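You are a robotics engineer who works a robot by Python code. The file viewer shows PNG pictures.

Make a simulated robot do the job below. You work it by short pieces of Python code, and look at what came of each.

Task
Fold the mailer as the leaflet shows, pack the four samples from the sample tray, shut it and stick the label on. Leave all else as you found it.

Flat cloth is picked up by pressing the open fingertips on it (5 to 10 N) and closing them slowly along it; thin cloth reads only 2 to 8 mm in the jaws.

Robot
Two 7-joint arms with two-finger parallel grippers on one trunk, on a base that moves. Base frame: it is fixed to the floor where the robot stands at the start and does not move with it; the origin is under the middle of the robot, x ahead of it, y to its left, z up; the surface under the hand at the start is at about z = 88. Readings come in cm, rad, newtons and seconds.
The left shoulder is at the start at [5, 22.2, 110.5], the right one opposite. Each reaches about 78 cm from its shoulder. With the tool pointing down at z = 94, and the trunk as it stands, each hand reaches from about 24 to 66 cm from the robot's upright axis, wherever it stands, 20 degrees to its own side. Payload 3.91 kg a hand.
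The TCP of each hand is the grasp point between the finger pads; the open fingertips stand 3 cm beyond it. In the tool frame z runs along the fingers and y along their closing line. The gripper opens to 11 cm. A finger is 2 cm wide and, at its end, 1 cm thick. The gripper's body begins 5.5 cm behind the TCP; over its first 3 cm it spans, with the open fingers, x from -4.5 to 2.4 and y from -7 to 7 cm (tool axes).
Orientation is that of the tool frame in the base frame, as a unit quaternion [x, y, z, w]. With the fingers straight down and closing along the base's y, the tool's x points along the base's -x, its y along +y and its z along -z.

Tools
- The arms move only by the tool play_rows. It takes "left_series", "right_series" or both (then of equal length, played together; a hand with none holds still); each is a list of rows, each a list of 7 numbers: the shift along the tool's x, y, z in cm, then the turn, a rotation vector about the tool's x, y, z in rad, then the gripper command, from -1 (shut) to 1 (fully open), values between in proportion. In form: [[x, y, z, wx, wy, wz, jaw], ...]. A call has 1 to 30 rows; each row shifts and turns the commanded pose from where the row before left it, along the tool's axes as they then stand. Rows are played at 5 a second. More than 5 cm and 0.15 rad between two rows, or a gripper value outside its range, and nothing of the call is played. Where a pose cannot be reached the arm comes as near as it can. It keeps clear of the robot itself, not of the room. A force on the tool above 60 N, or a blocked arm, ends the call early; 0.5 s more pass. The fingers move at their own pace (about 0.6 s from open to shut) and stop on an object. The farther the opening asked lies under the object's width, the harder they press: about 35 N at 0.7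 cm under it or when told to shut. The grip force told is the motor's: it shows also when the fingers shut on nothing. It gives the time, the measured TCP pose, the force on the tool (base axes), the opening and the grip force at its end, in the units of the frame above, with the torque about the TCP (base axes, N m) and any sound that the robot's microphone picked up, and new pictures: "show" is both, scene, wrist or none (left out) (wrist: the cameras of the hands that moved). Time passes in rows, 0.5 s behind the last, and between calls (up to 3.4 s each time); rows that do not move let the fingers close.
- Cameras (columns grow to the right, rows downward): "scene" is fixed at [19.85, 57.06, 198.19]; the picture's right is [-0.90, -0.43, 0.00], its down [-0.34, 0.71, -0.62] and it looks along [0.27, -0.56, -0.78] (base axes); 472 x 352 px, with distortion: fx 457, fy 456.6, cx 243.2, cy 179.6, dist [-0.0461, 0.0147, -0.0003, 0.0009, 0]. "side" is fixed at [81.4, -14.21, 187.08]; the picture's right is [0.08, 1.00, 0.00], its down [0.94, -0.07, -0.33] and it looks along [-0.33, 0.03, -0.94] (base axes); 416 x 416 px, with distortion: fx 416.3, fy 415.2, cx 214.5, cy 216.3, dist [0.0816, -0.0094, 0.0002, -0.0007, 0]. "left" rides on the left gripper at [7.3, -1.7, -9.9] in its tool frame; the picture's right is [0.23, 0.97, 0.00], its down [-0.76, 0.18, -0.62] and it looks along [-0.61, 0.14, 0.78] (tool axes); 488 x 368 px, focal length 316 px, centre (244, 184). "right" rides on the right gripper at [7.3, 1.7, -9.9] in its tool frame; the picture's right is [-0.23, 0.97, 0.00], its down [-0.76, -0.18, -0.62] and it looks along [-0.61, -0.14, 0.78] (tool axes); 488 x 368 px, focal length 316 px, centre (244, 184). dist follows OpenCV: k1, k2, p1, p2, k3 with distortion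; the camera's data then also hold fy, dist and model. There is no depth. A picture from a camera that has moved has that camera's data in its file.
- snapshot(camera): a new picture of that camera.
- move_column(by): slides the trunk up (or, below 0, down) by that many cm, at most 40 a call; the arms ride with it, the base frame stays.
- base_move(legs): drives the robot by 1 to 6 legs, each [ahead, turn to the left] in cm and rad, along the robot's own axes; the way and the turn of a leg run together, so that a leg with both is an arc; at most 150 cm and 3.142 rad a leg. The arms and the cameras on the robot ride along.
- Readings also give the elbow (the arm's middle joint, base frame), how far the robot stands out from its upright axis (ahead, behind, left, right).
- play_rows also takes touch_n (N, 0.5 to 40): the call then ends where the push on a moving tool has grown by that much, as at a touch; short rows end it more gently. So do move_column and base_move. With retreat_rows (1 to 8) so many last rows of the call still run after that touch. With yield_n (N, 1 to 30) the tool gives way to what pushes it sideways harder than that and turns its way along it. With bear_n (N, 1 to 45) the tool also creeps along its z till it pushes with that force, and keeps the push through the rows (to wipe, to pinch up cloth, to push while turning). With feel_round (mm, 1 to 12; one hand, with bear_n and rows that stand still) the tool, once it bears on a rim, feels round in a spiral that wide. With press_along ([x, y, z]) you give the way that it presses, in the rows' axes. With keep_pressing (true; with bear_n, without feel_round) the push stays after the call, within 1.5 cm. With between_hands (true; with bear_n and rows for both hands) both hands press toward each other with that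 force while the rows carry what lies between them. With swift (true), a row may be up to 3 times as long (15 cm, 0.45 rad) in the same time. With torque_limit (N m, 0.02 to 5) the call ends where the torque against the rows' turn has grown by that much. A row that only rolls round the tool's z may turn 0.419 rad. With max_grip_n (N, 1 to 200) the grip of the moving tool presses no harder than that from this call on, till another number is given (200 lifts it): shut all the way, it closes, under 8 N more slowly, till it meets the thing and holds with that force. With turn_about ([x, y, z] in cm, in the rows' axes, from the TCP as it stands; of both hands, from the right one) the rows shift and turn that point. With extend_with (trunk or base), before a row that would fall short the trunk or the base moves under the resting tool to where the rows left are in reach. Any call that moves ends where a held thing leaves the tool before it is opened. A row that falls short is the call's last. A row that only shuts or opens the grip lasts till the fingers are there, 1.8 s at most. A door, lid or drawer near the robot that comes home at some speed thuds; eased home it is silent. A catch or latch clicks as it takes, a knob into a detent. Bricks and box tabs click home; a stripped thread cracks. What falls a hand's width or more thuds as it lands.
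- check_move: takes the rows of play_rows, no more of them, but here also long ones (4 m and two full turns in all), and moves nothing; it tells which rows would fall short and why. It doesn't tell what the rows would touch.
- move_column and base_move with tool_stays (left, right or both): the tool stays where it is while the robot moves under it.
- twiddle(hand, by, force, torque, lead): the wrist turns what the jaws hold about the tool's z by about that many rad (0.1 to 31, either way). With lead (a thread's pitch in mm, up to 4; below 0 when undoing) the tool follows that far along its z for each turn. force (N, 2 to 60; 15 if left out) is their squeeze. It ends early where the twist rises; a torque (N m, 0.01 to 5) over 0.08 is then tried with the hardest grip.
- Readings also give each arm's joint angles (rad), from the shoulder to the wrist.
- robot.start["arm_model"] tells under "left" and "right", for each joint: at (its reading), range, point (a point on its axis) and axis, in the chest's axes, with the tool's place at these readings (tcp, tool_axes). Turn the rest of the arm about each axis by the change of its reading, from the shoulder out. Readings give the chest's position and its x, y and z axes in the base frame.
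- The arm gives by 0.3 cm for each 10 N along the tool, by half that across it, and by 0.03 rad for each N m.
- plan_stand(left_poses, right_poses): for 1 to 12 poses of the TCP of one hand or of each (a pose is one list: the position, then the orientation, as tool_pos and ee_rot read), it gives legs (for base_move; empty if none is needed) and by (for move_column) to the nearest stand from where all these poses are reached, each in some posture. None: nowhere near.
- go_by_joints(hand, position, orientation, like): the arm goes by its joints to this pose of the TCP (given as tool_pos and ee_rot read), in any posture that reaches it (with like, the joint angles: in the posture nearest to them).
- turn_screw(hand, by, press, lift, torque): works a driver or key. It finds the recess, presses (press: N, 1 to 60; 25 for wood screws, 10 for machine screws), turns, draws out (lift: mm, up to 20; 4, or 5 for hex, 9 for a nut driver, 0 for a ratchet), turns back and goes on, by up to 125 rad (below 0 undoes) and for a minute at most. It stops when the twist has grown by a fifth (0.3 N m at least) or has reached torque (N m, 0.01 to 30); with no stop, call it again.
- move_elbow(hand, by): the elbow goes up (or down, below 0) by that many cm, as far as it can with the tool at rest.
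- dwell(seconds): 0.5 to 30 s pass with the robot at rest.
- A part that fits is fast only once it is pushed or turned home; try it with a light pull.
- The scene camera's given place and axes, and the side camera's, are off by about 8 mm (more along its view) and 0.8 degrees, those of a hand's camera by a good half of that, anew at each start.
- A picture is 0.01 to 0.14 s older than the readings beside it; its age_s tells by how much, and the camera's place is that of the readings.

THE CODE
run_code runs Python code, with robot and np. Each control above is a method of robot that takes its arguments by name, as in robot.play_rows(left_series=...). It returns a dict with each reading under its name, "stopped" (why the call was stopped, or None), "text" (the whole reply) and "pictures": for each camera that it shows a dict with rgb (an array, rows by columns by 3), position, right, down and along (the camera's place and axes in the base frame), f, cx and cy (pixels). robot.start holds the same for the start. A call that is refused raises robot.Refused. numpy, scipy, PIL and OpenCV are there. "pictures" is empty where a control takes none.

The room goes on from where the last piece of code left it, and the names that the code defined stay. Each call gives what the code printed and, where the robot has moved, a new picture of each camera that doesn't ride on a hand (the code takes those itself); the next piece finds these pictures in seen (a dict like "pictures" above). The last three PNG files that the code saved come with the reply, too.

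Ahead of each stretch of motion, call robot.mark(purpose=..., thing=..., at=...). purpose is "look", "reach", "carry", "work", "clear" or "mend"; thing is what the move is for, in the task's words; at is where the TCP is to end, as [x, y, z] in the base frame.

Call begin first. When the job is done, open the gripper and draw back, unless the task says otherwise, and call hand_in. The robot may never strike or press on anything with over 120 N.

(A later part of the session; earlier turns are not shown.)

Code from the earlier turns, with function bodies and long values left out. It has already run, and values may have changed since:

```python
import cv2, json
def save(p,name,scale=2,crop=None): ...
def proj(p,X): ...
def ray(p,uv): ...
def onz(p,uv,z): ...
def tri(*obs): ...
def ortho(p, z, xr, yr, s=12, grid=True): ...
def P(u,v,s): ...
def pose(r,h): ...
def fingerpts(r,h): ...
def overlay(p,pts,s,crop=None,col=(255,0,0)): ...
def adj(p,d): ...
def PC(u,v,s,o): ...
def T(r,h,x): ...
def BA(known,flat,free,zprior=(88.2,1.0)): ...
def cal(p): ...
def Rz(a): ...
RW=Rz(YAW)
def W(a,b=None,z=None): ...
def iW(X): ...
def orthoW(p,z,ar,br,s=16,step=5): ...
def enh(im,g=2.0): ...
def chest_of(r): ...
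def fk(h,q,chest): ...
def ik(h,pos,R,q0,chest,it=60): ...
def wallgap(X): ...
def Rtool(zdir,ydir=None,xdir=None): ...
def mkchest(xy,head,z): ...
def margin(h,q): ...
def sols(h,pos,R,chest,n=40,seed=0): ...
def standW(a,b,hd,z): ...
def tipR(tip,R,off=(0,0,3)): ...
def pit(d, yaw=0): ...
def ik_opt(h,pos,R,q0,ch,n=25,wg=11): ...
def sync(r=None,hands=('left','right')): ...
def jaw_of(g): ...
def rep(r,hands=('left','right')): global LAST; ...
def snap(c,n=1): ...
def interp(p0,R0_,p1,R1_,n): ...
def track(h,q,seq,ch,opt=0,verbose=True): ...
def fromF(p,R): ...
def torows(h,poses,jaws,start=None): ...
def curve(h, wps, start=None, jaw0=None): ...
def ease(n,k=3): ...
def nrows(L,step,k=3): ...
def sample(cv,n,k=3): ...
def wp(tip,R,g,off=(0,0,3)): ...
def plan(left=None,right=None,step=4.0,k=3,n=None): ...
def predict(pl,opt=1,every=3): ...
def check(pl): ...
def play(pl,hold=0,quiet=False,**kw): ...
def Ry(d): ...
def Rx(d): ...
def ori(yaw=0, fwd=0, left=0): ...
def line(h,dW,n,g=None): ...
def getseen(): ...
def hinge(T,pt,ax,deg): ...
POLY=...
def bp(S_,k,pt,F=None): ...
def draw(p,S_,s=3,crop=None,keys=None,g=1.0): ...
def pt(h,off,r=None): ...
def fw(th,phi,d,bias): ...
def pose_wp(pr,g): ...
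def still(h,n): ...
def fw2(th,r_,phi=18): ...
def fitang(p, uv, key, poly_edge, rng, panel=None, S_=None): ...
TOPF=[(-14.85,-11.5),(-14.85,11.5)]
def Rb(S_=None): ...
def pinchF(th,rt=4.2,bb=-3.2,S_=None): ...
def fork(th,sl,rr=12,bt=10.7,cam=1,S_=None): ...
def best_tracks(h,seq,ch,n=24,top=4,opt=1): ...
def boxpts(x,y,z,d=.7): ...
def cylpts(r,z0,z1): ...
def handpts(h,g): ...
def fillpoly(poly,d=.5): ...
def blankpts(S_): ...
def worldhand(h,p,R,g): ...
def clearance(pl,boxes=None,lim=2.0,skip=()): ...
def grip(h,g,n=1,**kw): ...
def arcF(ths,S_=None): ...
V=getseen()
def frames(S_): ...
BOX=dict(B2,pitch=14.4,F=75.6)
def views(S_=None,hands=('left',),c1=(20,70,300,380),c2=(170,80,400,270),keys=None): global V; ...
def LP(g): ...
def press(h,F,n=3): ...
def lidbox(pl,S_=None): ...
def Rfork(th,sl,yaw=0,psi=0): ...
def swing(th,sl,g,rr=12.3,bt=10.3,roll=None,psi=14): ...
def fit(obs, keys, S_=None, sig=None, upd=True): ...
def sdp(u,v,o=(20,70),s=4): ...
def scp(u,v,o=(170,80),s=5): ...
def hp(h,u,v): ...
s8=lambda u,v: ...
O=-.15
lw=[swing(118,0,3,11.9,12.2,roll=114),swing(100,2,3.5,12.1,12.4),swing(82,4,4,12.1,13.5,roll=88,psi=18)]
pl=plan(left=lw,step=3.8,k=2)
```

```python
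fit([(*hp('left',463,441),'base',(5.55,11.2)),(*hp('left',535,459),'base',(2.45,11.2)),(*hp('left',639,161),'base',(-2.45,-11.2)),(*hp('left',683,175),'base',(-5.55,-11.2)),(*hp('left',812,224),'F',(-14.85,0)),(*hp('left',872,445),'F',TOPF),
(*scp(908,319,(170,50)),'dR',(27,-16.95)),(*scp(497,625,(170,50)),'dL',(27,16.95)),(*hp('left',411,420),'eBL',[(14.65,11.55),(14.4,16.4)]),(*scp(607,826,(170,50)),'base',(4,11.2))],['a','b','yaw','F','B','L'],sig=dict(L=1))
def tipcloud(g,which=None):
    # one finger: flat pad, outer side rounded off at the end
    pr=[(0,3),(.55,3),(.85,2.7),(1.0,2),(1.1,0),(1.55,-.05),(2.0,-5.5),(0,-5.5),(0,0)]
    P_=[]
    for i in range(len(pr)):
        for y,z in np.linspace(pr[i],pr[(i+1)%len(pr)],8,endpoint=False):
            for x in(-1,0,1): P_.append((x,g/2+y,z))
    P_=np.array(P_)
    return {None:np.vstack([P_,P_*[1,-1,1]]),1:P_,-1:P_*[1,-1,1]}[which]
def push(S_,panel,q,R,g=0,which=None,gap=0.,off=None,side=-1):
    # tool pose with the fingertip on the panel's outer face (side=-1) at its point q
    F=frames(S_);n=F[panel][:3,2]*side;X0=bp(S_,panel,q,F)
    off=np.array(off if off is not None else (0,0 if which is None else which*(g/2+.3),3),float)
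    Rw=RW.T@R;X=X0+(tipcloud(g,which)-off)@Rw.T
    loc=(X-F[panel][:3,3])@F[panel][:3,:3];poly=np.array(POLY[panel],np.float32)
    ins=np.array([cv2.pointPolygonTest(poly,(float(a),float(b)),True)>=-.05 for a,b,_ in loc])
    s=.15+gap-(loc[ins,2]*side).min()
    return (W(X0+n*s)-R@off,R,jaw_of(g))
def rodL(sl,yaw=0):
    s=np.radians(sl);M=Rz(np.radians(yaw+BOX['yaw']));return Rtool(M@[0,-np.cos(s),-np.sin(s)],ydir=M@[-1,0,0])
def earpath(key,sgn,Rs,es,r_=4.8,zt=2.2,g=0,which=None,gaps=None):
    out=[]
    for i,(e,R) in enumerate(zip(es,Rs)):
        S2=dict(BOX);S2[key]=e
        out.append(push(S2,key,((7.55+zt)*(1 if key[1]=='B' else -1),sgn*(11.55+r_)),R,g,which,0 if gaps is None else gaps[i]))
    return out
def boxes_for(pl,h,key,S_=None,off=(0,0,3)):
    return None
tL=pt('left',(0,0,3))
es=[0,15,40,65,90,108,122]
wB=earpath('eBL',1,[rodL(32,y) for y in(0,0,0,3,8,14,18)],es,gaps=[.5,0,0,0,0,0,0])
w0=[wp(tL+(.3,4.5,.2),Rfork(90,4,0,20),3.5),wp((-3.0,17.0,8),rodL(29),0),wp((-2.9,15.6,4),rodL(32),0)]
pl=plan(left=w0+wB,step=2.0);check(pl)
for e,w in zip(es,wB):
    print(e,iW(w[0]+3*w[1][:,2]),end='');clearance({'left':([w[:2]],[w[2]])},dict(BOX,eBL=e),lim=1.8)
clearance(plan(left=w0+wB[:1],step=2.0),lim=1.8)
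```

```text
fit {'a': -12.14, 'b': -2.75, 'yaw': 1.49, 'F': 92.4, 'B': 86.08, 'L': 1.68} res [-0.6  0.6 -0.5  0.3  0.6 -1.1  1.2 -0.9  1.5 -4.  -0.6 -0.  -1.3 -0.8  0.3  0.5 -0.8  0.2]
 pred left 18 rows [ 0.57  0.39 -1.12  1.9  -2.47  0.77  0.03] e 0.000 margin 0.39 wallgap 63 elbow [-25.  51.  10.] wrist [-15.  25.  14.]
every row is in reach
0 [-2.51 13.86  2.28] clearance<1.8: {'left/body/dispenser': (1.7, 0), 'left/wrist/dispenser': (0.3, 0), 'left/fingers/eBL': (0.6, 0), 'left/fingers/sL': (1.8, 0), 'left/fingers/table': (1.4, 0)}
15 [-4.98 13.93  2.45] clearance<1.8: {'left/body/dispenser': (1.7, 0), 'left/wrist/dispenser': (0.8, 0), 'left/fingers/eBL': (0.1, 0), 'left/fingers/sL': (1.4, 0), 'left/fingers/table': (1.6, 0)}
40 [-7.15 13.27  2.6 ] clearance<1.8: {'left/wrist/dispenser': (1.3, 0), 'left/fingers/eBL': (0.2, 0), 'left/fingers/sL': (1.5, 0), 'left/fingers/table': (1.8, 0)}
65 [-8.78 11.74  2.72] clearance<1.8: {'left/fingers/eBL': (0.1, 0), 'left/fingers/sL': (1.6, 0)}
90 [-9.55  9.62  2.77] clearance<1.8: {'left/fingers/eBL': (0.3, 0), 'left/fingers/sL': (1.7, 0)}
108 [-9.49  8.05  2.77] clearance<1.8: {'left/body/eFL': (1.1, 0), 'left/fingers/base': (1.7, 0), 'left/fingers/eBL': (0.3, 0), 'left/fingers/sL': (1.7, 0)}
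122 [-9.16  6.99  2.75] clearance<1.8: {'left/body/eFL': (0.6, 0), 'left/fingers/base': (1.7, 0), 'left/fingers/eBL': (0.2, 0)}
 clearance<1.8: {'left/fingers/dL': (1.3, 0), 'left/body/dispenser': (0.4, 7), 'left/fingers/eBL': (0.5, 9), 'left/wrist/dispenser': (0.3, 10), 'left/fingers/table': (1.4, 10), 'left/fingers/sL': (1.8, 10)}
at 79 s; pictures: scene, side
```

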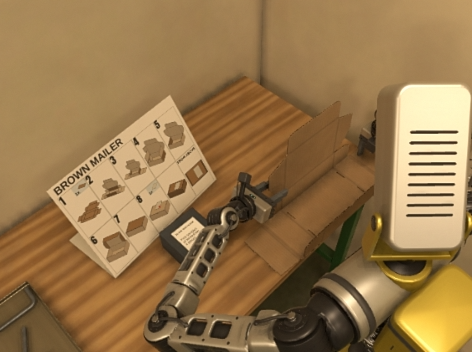

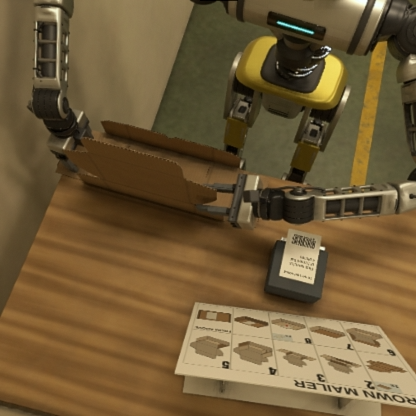

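```python
BOX.update(F=91,B=87,L=1,yaw=1.3)
def test(h,key,es,ws,lim=1.8,S_=None):
    for e,w in zip(es,ws):
        S2=dict(S_ or BOX);S2.update(e if isinstance(e,dict) else {key:e})
        print(e,iW(w[0]+3*w[1][:,2]),end='');clearance({h:([w[:2]],[w[2]])},S2,lim=lim)
wB=earpath('eBL',1,[rodL(s,y) for s,y in((46,0),(46,0),(44,0),(42,3),(39,8),(37,13),(36,17))],es,gaps=[.5,0,0,0,0,0,0])
w0=[wp(tL+(.3,4.3,.2),Rfork(90,4,0,26),3.5),wp((-3.0,16.3,8),rodL(42),0),wp((-2.7,14.8,4.5),rodL(46),0)]
pl=plan(left=w0+wB,step=2.2);predict(pl)
test('left','eBL',es,wB)
clearance(plan(left=w0+wB[:1],step=2.0),lim=2.5)
```

```text
pred left 18 rows [ 0.75  0.42 -1.27  1.89 -2.44  0.77  0.17] e 0.000 margin 0.43 wallgap 63 elbow [-22.  52.  13.] wrist [-15.  24.  16.]
0 [-2.42 13.82  2.32] clearance<1.8: {'left/fingers/eBL': (0.7, 0), 'left/fingers/table': (1.6, 0)}
15 [-4.71 13.98  2.44] clearance<1.8: {'left/cam/dL': (0.8, 0), 'left/fingers/eBL': (0.2, 0), 'left/fingers/sL': (1.5, 0), 'left/fingers/table': (1.7, 0)}
40 [-7.04 13.33  2.56] clearance<1.8: {'left/cam/dL': (0.7, 0), 'left/fingers/eBL': (0.1, 0), 'left/fingers/sL': (1.6, 0)}
65 [-8.72 11.83  2.65] clearance<1.8: {'left/cam/dL': (0.7, 0), 'left/fingers/eBL': (0.1, 0), 'left/fingers/sL': (1.7, 0)}
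90 [-9.55  9.71  2.7 ] clearance<1.8: {'left/fingers/eBL': (0.3, 0), 'left/fingers/sL': (1.7, 0)}
108 [-9.52  8.12  2.7 ] clearance<1.8: {'left/body/eFL': (1.5, 0), 'left/fingers/base': (1.7, 0), 'left/fingers/eBL': (0.2, 0), 'left/fingers/sL': (1.7, 0)}
122 [-9.2   7.04  2.68] clearance<1.8: {'left/body/eFL': (1.1, 0), 'left/fingers/base': (1.6, 0), 'left/fingers/eBL': (0.2, 0)}
 clearance<2.5: {'left/fingers/dL': (1.4, 0), 'left/fingers/eBL': (0.6, 10), 'left/cam/dL': (2.1, 10), 'left/fingers/sL': (1.9, 11), 'left/fingers/table': (1.6, 11)}
at 79 s; pictures: none, as the robot has not moved
```

```python
wB=earpath('eBL',1,[rodL(s,y) for s,y in((46,0),(43,0),(39,0),(38,3),(38,8),(37,13),(36,17))],es,gaps=[.5,0,0,0,0,0,0])
wF=earpath('eFL',1,[rodL(38,y) for y in(0,0,0,0,-3,-8,-12)],es,gaps=[.6,0,0,0,0,0,0])
test('left','eFL',es,wF,S_=dict(BOX,eBL=79))
pl=plan(left=w0+wB,step=2.2)
robot.mark(purpose='work',thing='back left ear of the mailer (fold in)',at=list(wB[-1][0]))
r=play(pl,hold=1)
La=cal(snap('left',1))
w1=[wp((-10.6,11.5,4.0),rodL(38,8),0),wp((-15,15,8.5),rodL(38),0),wp((-20.5,15.3,8.6),rodL(38),0),wp((-21.8,14.6,5),rodL(38),0),wF[0]]
pl=plan(left=w1,step=3.0);predict(pl);clearance(pl,dict(BOX,eBL=79),lim=1.5)
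save(draw(La,dict(BOX,eBL=122),2),'c.png',1)
```

```text
0 [-22.32  13.37   2.49] clearance<1.8: {'left/fingers/eFL': (0.7, 0)}
15 [-19.88  13.56   2.45] clearance<1.8: {'left/fingers/eFL': (0.1, 0), 'left/fingers/sL': (1.4, 0), 'left/fingers/table': (1.7, 0)}
40 [-17.72  13.02   2.41] clearance<1.8: {'left/fingers/eFL': (0.2, 0), 'left/fingers/sL': (1.4, 0), 'left/fingers/table': (1.6, 0)}
65 [-16.02  11.59   2.38] clearance<1.8: {'left/fingers/eFL': (0.1, 0), 'left/fingers/sL': (1.4, 0), 'left/fingers/table': (1.6, 0)}
90 [-15.13   9.53   2.37] clearance<1.8: {'left/fingers/base': (1.7, 0), 'left/fingers/eFL': (0.3, 0), 'left/fingers/sL': (1.3, 0), 'left/fingers/table': (1.6, 0)}
108 [-15.07   8.07   2.37] clearance<1.8: {'left/fingers/base': (1.3, 0), 'left/fingers/eBL': (1.5, 0), 'left/fingers/eFL': (0.2, 0), 'left/fingers/sL': (1.3, 0), 'left/fingers/table': (1.6, 0)}
122 [-15.31   6.97   2.37] clearance<1.8: {'left/fingers/base': (1.3, 0), 'left/fingers/eBL': (1.3, 0), 'left/fingers/eFL': (0.1, 0), 'left/fingers/sL': (1.8, 0), 'left/fingers/table': (1.6, 0)}
t 83.0 stopped: None []
  left tip [-9.23  6.89  2.75] z [ 0.26 -0.77 -0.58] y [-0.95 -0.32 -0.01] F [0.07 0.35 0.8 ] T [0.02 0.03 0.04] gap 0.0 grip 28.5
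     q [ 0.86  0.44 -1.4   1.9  -2.48  0.7   0.31] elbow [-20.   52.3  15.4] wallgap 90.3
  stand [-48.31  20.96] -3.3 chest z 121.08
  TEXT ["left joints allow a turn about the tool's z of: [4.189, -2.793]"]
  err left [-0.06 -0.14  0.05] [-0.18 -0.45  0.36]
 pred left 11 rows [ 0.57  0.68 -1.27  2.26 -2.29  0.83 -0.12] e 0.000 margin 0.16 wallgap 64 elbow [-27.  59.  13.] wrist [-23.  31.  16.]
 clearance<1.5: {'left/body/eFL': (1.3, 0), 'left/fingers/eBL': (0.1, 0), 'left/fingers/eFL': (0.4, 7)}
at 83 s; pictures: scene, side, c.png
```

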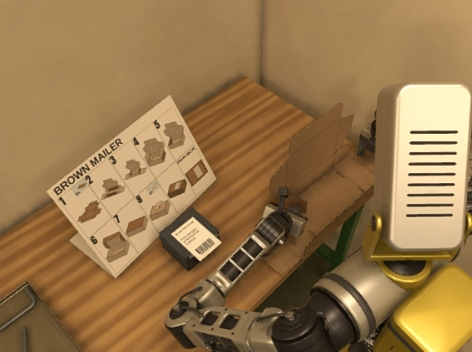

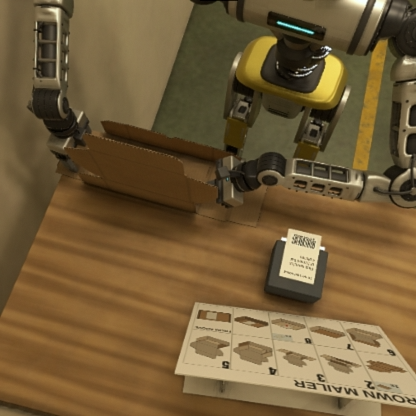

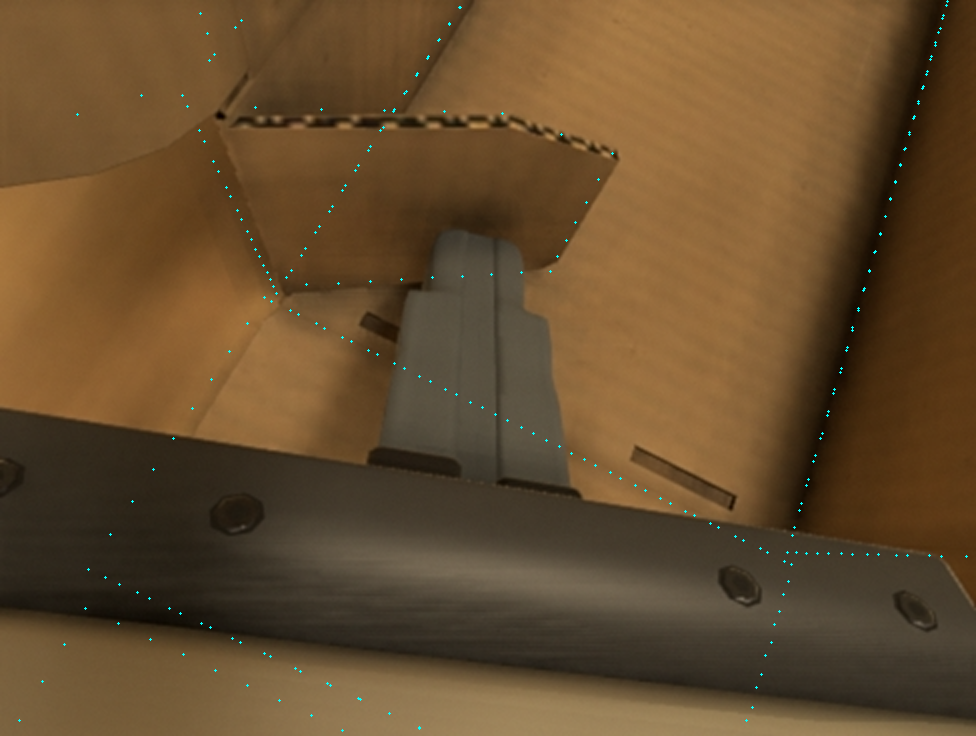

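```python
w1=[wp((-10.4,11.3,3.8),rodL(38,8),0),wp((-15,15.5,9.0),rodL(38),0),wp((-20.6,16,9.3),rodL(38),0),wp((-22.1,14.8,5),rodL(38),0),wF[0]]
pl=plan(left=w1,step=3.0);clearance(pl,dict(BOX,eBL=79),lim=1.5)
robot.mark(purpose='reach',thing='front left ear of the mailer',at=list(wF[0][0]))
r=play(pl)
BOX['eBL']=79
views(hands=('left',),c2=(170,50,400,270))
```

```text
clearance<1.5: {'left/body/eFL': (1.4, 0), 'left/fingers/eBL': (0.1, 0), 'left/fingers/eFL': (0.7, 9)}
t 86.3 stopped: None []
  left tip [-22.11  13.39   2.56] z [ 0.02 -0.79 -0.61] y [-1.   -0.03 -0.  ] F [-0.05 -0.13  0.  ] T [ 0.01 -0.01 -0.02] gap 0.0 grip 26.9
     q [ 0.86  0.71 -1.57  2.27 -2.38  0.66  0.13] elbow [-22.7  59.5  17.5] wallgap 97.7
  stand [-48.31  20.96] -3.3 chest z 121.04
  TEXT ["left joints allow a turn about the tool's z of: [3.84, -3.665]"]
  err left [0.2  0.02 0.06] [-0.12 -0.07  0.35]
at 86 s; pictures: scene, side, a.png, b.png, c.png
```

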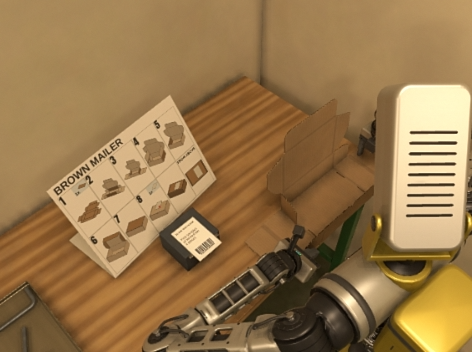

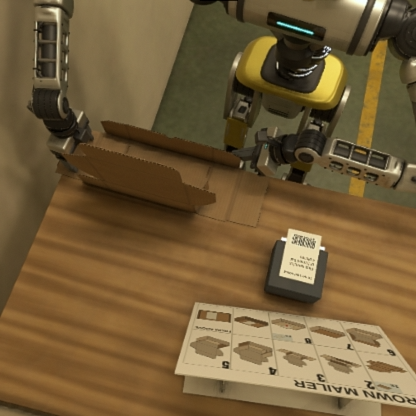

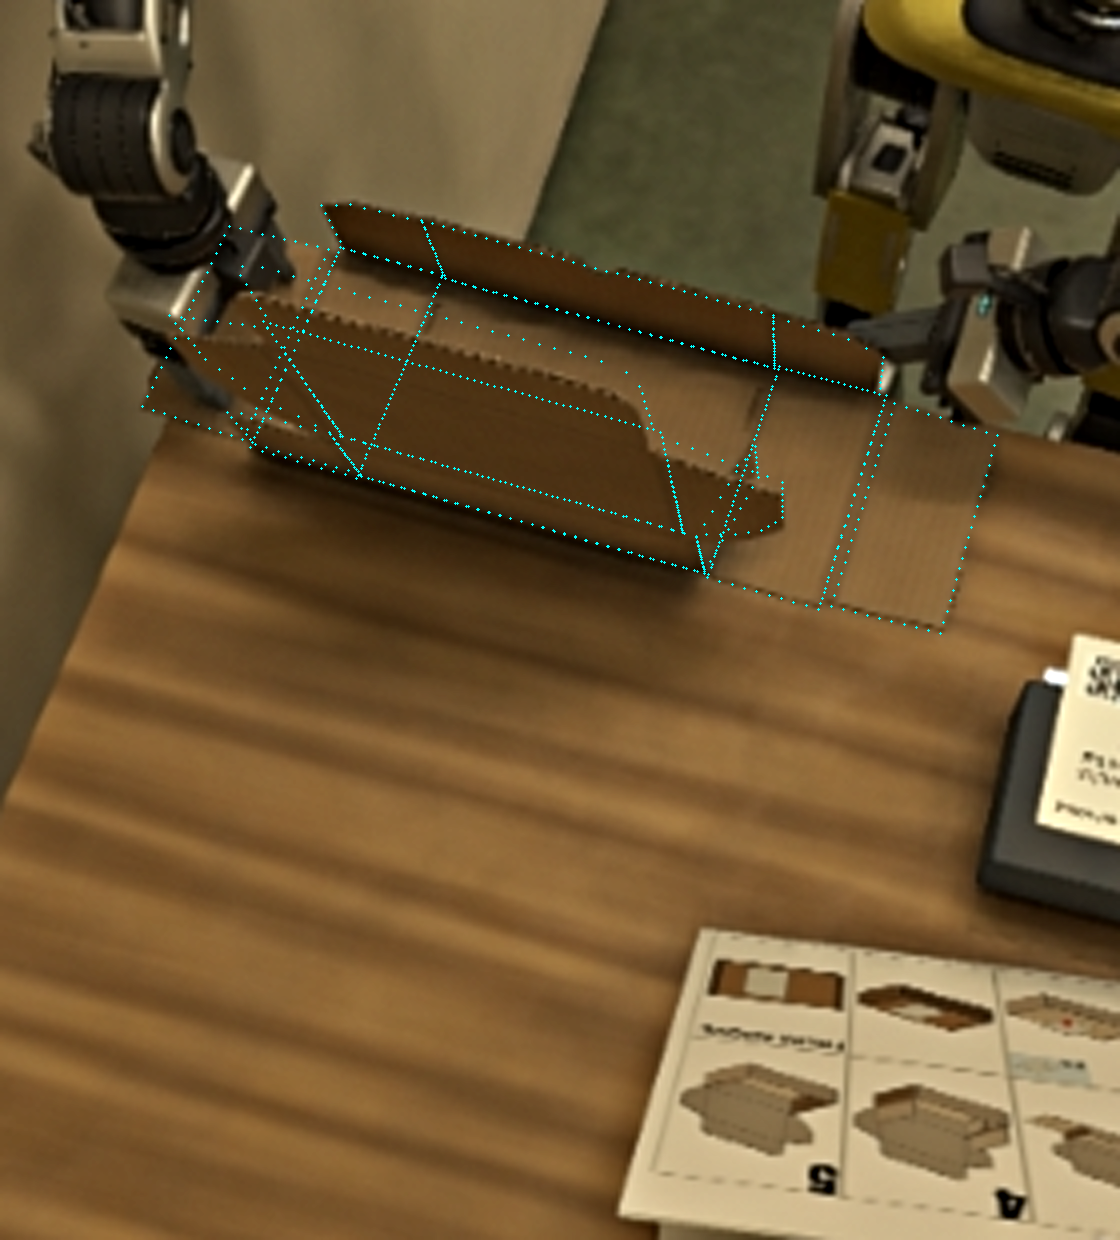

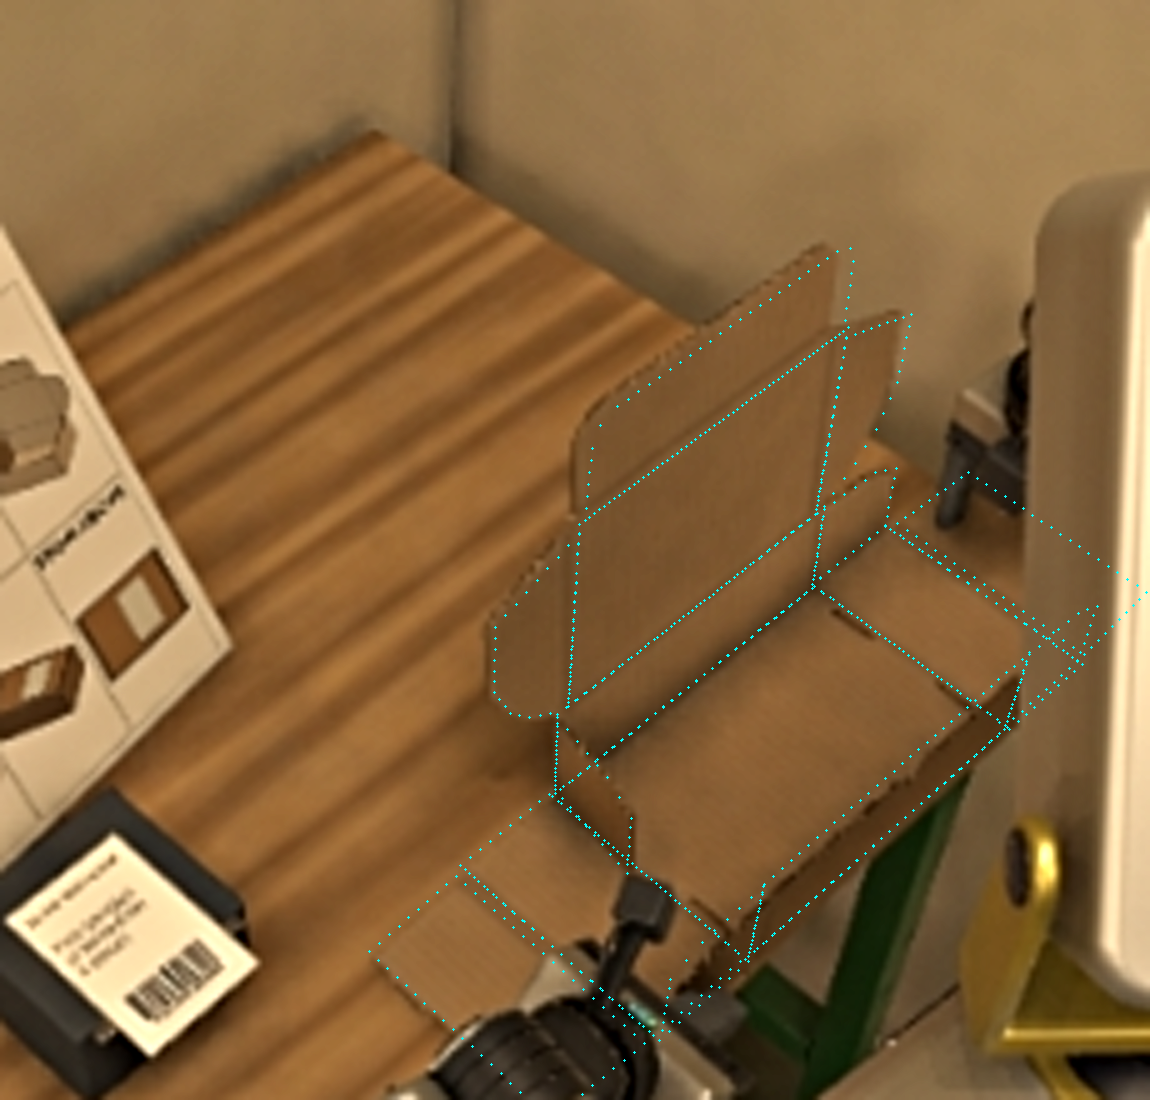

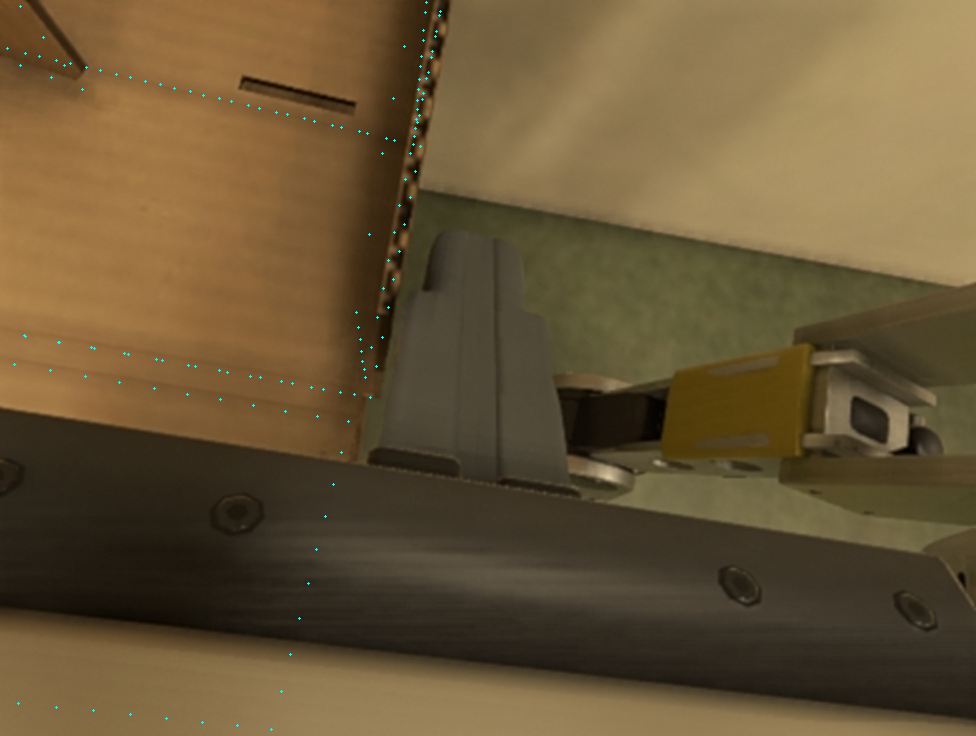

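```python
BOX.update(eBL=81,B=86.3,L=.3,F=90.5,yaw=1.1)
pl=plan(left=wF[1:],step=2.0,k=2)
robot.mark(purpose='work',thing='front left ear of the mailer (fold in)',at=list(wF[-1][0]))
r=play(pl,hold=1)
La=cal(snap('left',1));save(draw(La,dict(BOX,eFL=122),2),'c.png',1)
BOX['eFL']=80
def B_(a,b,z): return bp(BOX,'base',(a,b,z-.25))
def oriB(yaw=0,fwd=0,left=0): return Rb()@ori(yaw,fwd,left)
hL=oriB(0,4)
lw=[wp(B_(-2.3,13.8,3.4),rodL(39,-5),0),wp(B_(-2.0,15.5,8.8),oriB(80,0,-42),0),wp(B_(-2.0,11,11),oriB(42,2,-18),3),wp(B_(-1.2,6.5,7.5),oriB(8,4,-2),6),wp(B_(-.6,6,1.0),hL,6)]
pl=plan(left=lw,step=4.0);check(pl);clearance(pl,lim=1.8)
```

```text
t 88.5 stopped: None []
  left tip [-15.36   6.94   2.48] z [-0.14 -0.78 -0.61] y [-0.98  0.18 -0.  ] F [ 0.13  2.01 -0.2 ] T [ 0.05  0.01 -0.02] gap 0.0 grip 28.0
     q [ 1.13  0.44 -1.66  1.81 -1.61  0.56 -0.52] elbow [-16.   51.7  21.2] wallgap 89.4
  stand [-48.31  20.96] -3.3 chest z 121.27
  TEXT ["left joints allow a turn about the tool's z of: [2.443, -3.491]"]
  err left [-0.05 -0.02  0.09] [-0.33  0.04  0.25]
 pred left 18 rows [ 1.37 -0.26 -1.72  1.28 -1.79  1.43 -1.49] e 0.000 margin 0.14 wallgap 42 elbow [-15.  32.  28.] wrist [-14.   3.  23.]
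every row is in reach
 clearance<1.8: {'left/fingers/base': (0.7, 17), 'left/fingers/eBL': (1.6, 0), 'left/fingers/eFL': (0.1, 0), 'left/fingers/sL': (1.5, 0), 'left/fingers/table': (0.9, 17)}
at 88 s; pictures: scene, side, c.png
```

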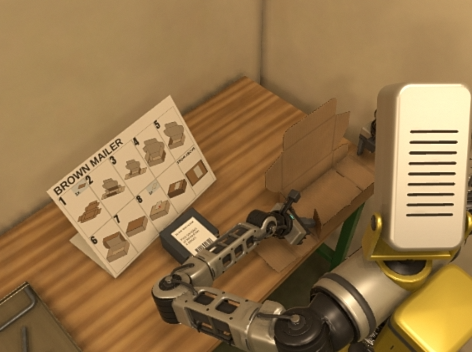

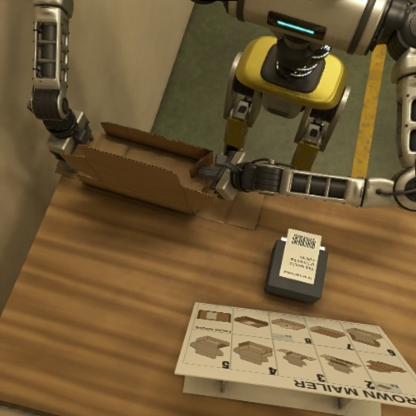

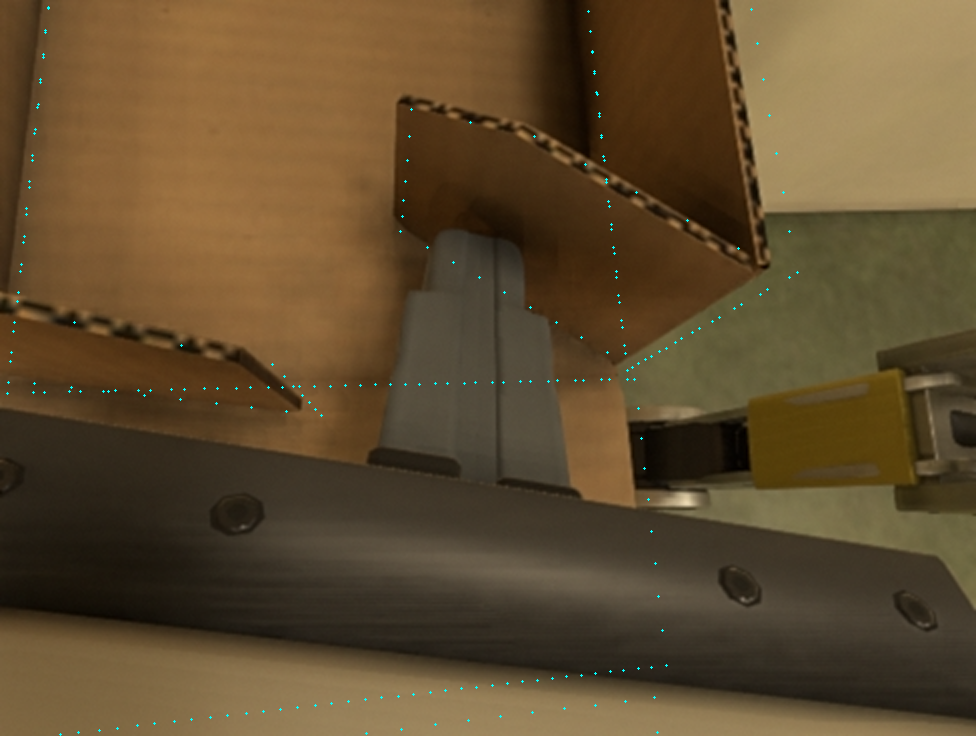

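```python
robot.mark(purpose='reach',thing='floor of the mailer (hold it down)',at=list(lw[-1][0]))
r=play(pl);sync(hands=['left'])
r=play(line('left',(0,0,-(pt('left',(0,0,3))[2]-.1)),2),quiet=True)
r=press('left',24)
BOX.update(yaw=.6,a=-12.0)
views(hands=('left','right'),c2=(170,50,400,270))
```

```text
t 92.4 stopped: None []
  left tip [-12.53   3.13   1.29] z [ 0.07 -0.   -1.  ] y [-0.03  1.   -0.  ] F [ 0.33  0.25 -0.3 ] T [0.04 0.02 0.02] gap 6.0 grip 0.1
     q [ 1.51 -0.28 -1.87  1.27 -1.62  1.29 -1.47] elbow [-14.5  30.8  30.9] wallgap 68.5
  stand [-48.31  20.96] -3.3 chest z 121.31
  TEXT ["left joints allow a turn about the tool's z of: [1.396, -4.538]"]
  err left [ 0.31 -0.09  0.29] [-0.25 -0.25  0.42]
t 93.0 stopped: None []
  stand [-48.31  20.96] -3.3 chest z 121.32
  TEXT ["left joints allow a turn about the tool's z of: [1.396, -4.538]"]
  err left [-0.16 -0.12  0.29] [-0.23 -0.05  0.1 ]
t 94.0 stopped: None []
  left tip [-12.68   3.01   0.35] z [ 0.07  0.   -1.  ] y [-0.03  1.   -0.  ] F [-1.08  4.64 26.1 ] T [0.33 0.26 0.02] gap 6.0 grip 0.0
     q [ 1.49 -0.3  -1.88  1.25 -1.63  1.28 -1.48] elbow [-14.7  30.4  30.6] wallgap 68.1
  stand [-48.31  20.96] -3.3 chest z 121.22
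  TEXT ["left joints allow a turn about the tool's z of: [1.396, -4.538]"]
  err left [0. 0. 0.] [0. 0. 0.]
at 94 s; pictures: scene, side, a.png, b.png, c.png
```

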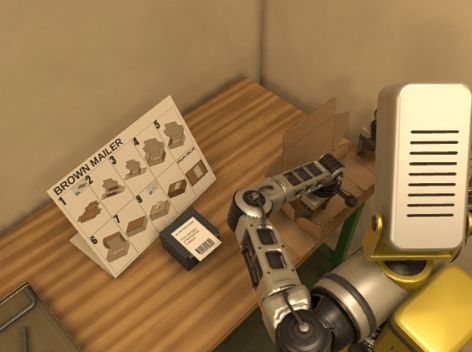

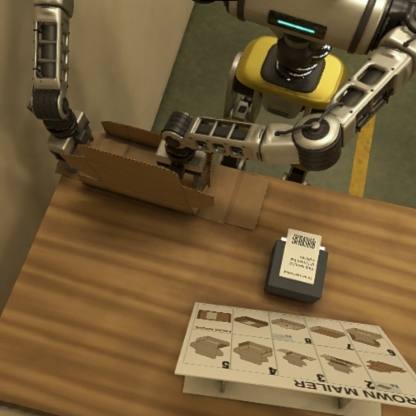

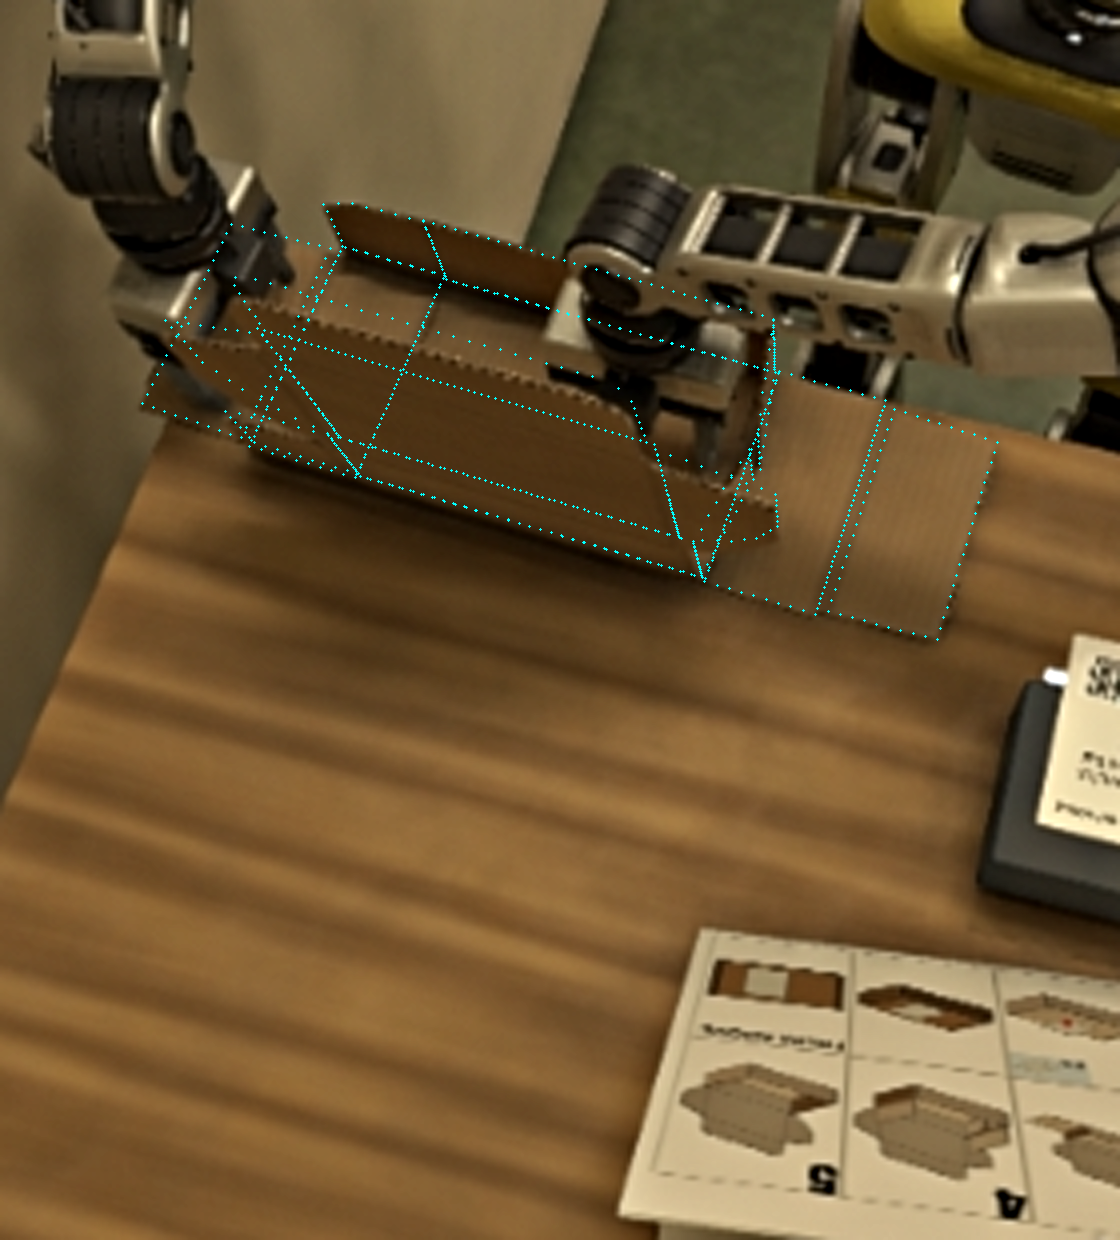

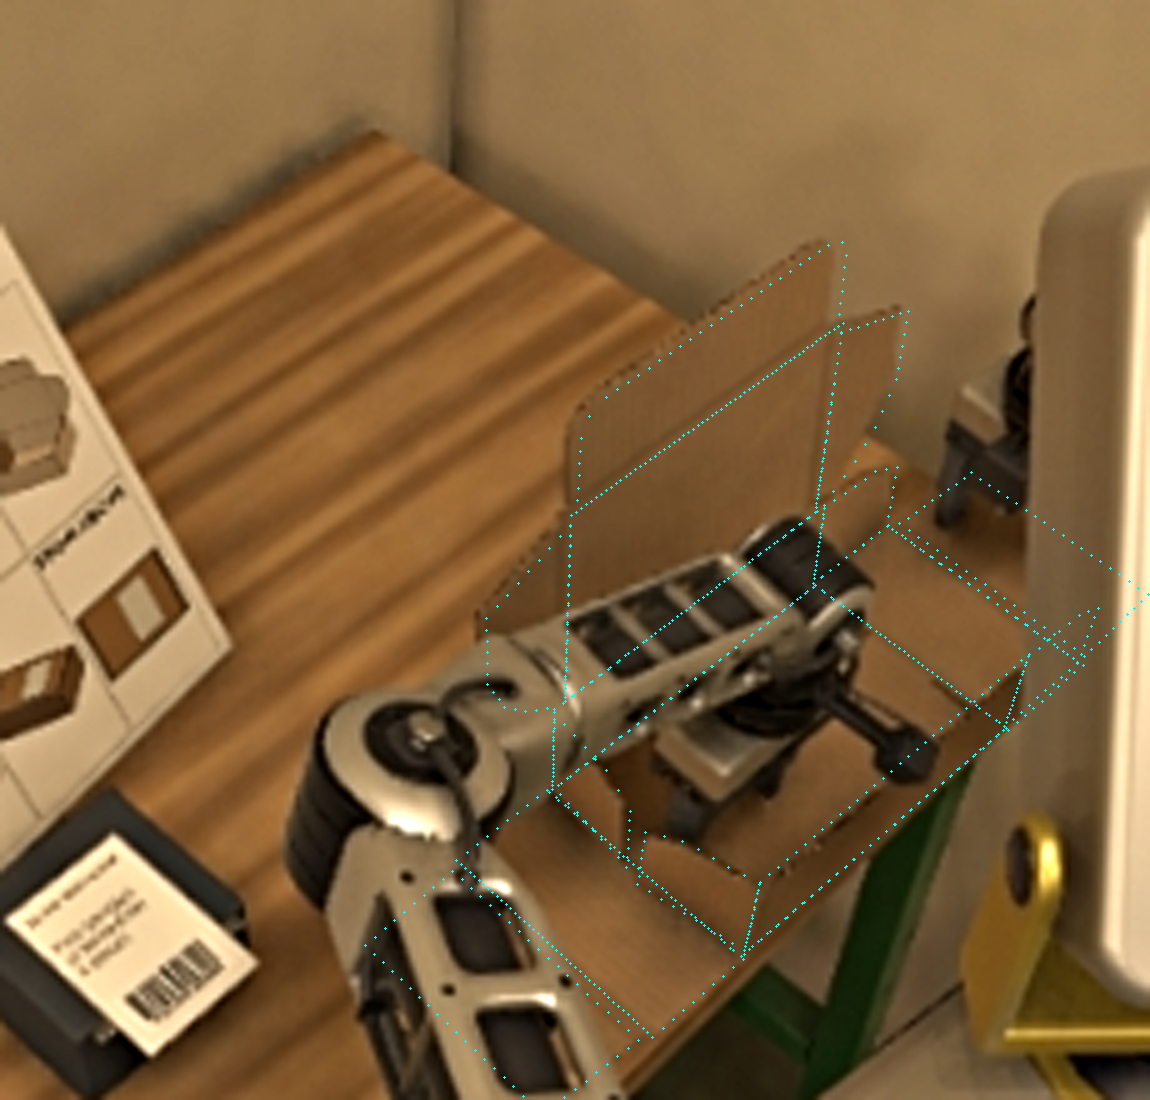

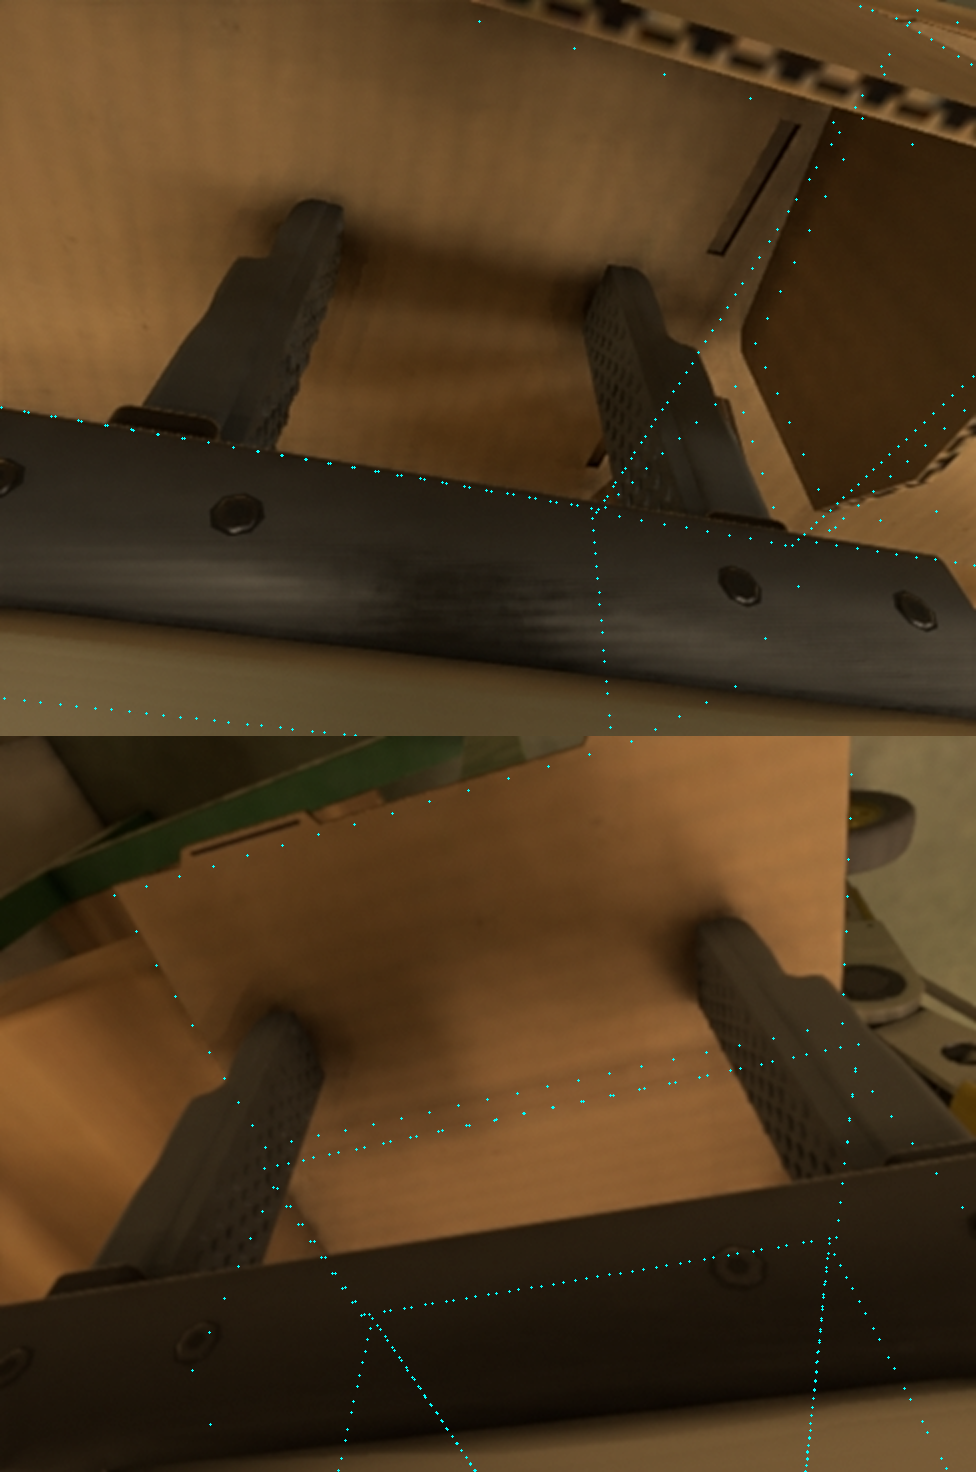

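```python
BOX.update(a=-12.0,b=-2.85,yaw=.8,eFL=83,eBL=83,B=85.7)
oRB=[oriB(0,f,l) for f,l in((0,10),(0,10),(2,8),(5,4),(7,0),(9,0),(10,0))]
wRB=earpath('eBR',-1,oRB,es,zt=2.9,g=11,which=1,gaps=[.5,0,0,0,0,0,0])
wRF=earpath('eFR',-1,[oriB(0,0,0)]*7,es,zt=2.4,g=11,which=1,gaps=[.6,0,0,0,0,0,0])
test('right','eBR',es,wRB);test('right','eFR',es,wRF,S_=dict(BOX,eBR=82))
tc=pt('right',(0,0,3))
w0=[wp(tc+(0,0,2.0),oriB(85),9),wp(tc+(.5,-.2,4),oriB(45),8),wp(tc+(3.5,-1.8,4),oriB(8),7),wp(B_(8.0,-24.4,3.6),oriB(0,0,2),7),wp(B_(9.8,-23.6,3.0),oriB(0,0,6),9)]
pl=plan(right=w0,step=4.0);check(pl);clearance(pl,lim=3)
```

```text
0 [ -1.99 -24.77   1.99] clearance<1.8: {'right/body/dR': (0.3, 0), 'right/fingers/eBR': (0.6, 0), 'right/fingers/dR': (0.8, 0)}
15 [ -3.66 -25.04   2.11] clearance<1.8: {'right/body/dR': (0.5, 0), 'right/fingers/eBR': (0.2, 0), 'right/fingers/p2R': (1.3, 0), 'right/fingers/dR': (1.0, 0)}
40 [ -5.65 -24.85   2.47] clearance<1.8: {'right/body/dR': (0.4, 0), 'right/fingers/eBR': (0.1, 0), 'right/fingers/p2R': (1.6, 0), 'right/fingers/dR': (1.6, 0)}
65 [ -7.52 -23.71   3.01] clearance<1.8: {'right/fingers/eBR': (0.1, 0)}
90 [ -8.76 -21.61   3.5 ] clearance<1.8: {'right/fingers/eBR': (0.2, 0)}
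108 [ -8.98 -20.03   3.52] clearance<1.8: {'right/fingers/eBR': (0.2, 0)}
122 [ -8.77 -18.74   3.5 ] clearance<1.8: {'right/fingers/eBR': (0.2, 0)}
0 [-20.97 -25.13   2.67] clearance<1.8: {'right/fingers/eFR': (0.7, 0)}
15 [-19.36 -25.31   2.65] clearance<1.8: {'right/fingers/eFR': (0.1, 0)}
40 [-17.48 -25.09   2.63] clearance<1.8: {'right/fingers/eFR': (0.2, 0)}
65 [-15.62 -23.86   2.62] clearance<1.8: {'right/fingers/eFR': (0.2, 0)}
90 [-14.47 -21.75   2.61] clearance<1.8: {'right/fingers/eFR': (0.3, 0)}
108 [-14.17 -20.43   2.61] clearance<1.8: {'right/fingers/eFR': (0.3, 0)}
122 [-14.25 -19.26   2.61] clearance<1.8: {'right/fingers/eFR': (0.2, 0)}
 pred right 15 rows [ 1.38  1.05 -1.57  1.13  1.67 -1.38 -0.02] e 0.000 margin 0.61 wallgap 9 elbow [-30. -27.  30.] wrist [ -2. -29.  25.]
every row is in reach
 clearance<3.0: {'right/cam/wall': (2.5, 0), 'right/fingers/eBR': (0.5, 13), 'right/fingers/eFR': (2.6, 1), 'right/fingers/sR': (1.8, 0), 'right/fingers/p1R': (1.1, 0), 'right/fingers/p2R': (0.1, 0), 'right/fingers/table': (0.3, 0), 'right/body/dR': (0.7, 12), 'right/body/wall': (2.2, 13), 'right/fingers/dR': (2.3, 14)}
at 94 s; pictures: scene, side
```

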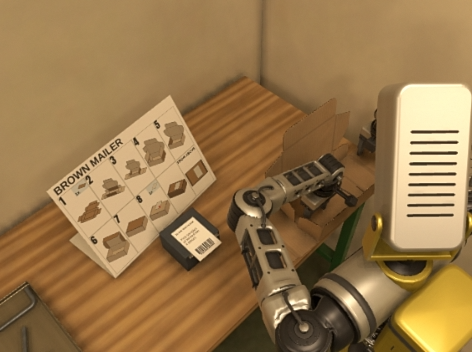

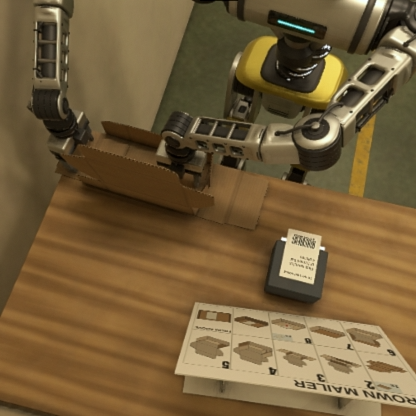

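```python
oRB=[oriB(0,f,l) for f,l in((0,11),(0,11),(3,10),(6,5),(8,0),(9,0),(10,0))]
def mkRB(): return earpath('eBR',-1,oRB,es,r_=5.4,zt=3.0,g=11,which=1,gaps=[.5,0,0,0,0,0,0])
wRB=mkRB();test('right','eBR',es[:4],wRB[:4])
w0=[wp(tc+(0,0,2.0),oriB(85),9),wp(tc+(.5,-.2,4),oriB(45),7.5),wp(tc+(3.5,-1.8,4),oriB(8),6),wp(B_(8.0,-24.2,3.4),oriB(0,0,3),6),wp(B_(10.1,-23.8,2.8),oriB(0,0,7),7.5)]
pl=plan(right=w0,step=4.0);clearance(pl,lim=2)
robot.mark(purpose='reach',thing='back right ear of the mailer',at=list(wRB[0][0]))
r=play(pl);sync(hands=['right'])
views(hands=('right',),c2=(170,50,400,270))
```

```text
0 [ -1.97 -25.36   1.99] clearance<1.8: {'right/body/dR': (1.0, 0), 'right/fingers/eBR': (0.6, 0), 'right/fingers/dR': (1.4, 0)}
15 [ -3.84 -25.59   2.13] clearance<1.8: {'right/body/dR': (1.2, 0), 'right/fingers/eBR': (0.1, 0), 'right/fingers/p2R': (1.7, 0), 'right/fingers/dR': (1.6, 0)}
40 [ -6.04 -25.24   2.4 ] clearance<1.8: {'right/body/dR': (1.3, 0), 'right/fingers/eBR': (0.2, 0), 'right/fingers/p2R': (1.6, 0)}
65 [ -8.04 -23.94   3.05] clearance<1.8: {'right/fingers/eBR': (0.2, 0)}
 clearance<2.0: {'right/fingers/sR': (1.8, 0), 'right/fingers/p1R': (1.1, 0), 'right/fingers/p2R': (0.1, 0), 'right/fingers/table': (0.3, 0), 'right/body/dR': (0.7, 12), 'right/fingers/eBR': (0.9, 13), 'right/body/wall': (1.9, 14)}
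t 98.0 stopped: None []
  right tip [ -1.5  -26.6    2.69] z [-0.03  0.12 -0.99] y [-0.01  0.99  0.12] F [ 0.01 -0.54 -0.4 ] T [-0.01  0.03  0.03] gap 7.52 grip 0.0
     q [ 1.36  1.   -1.57  1.04  1.68 -1.4  -0.05] elbow [-29.1 -26.8  30.3] wallgap 11.8
  stand [-48.31  20.96] -3.3 chest z 121.84
  TEXT ["right joints allow a turn about the tool's z of: [2.967, -2.967]"]
  err right [ 0.15 -0.09 -0.11] [ 0.01  1.72 -0.14]
at 98 s; pictures: scene, side, a.png, b.png, c.png
```

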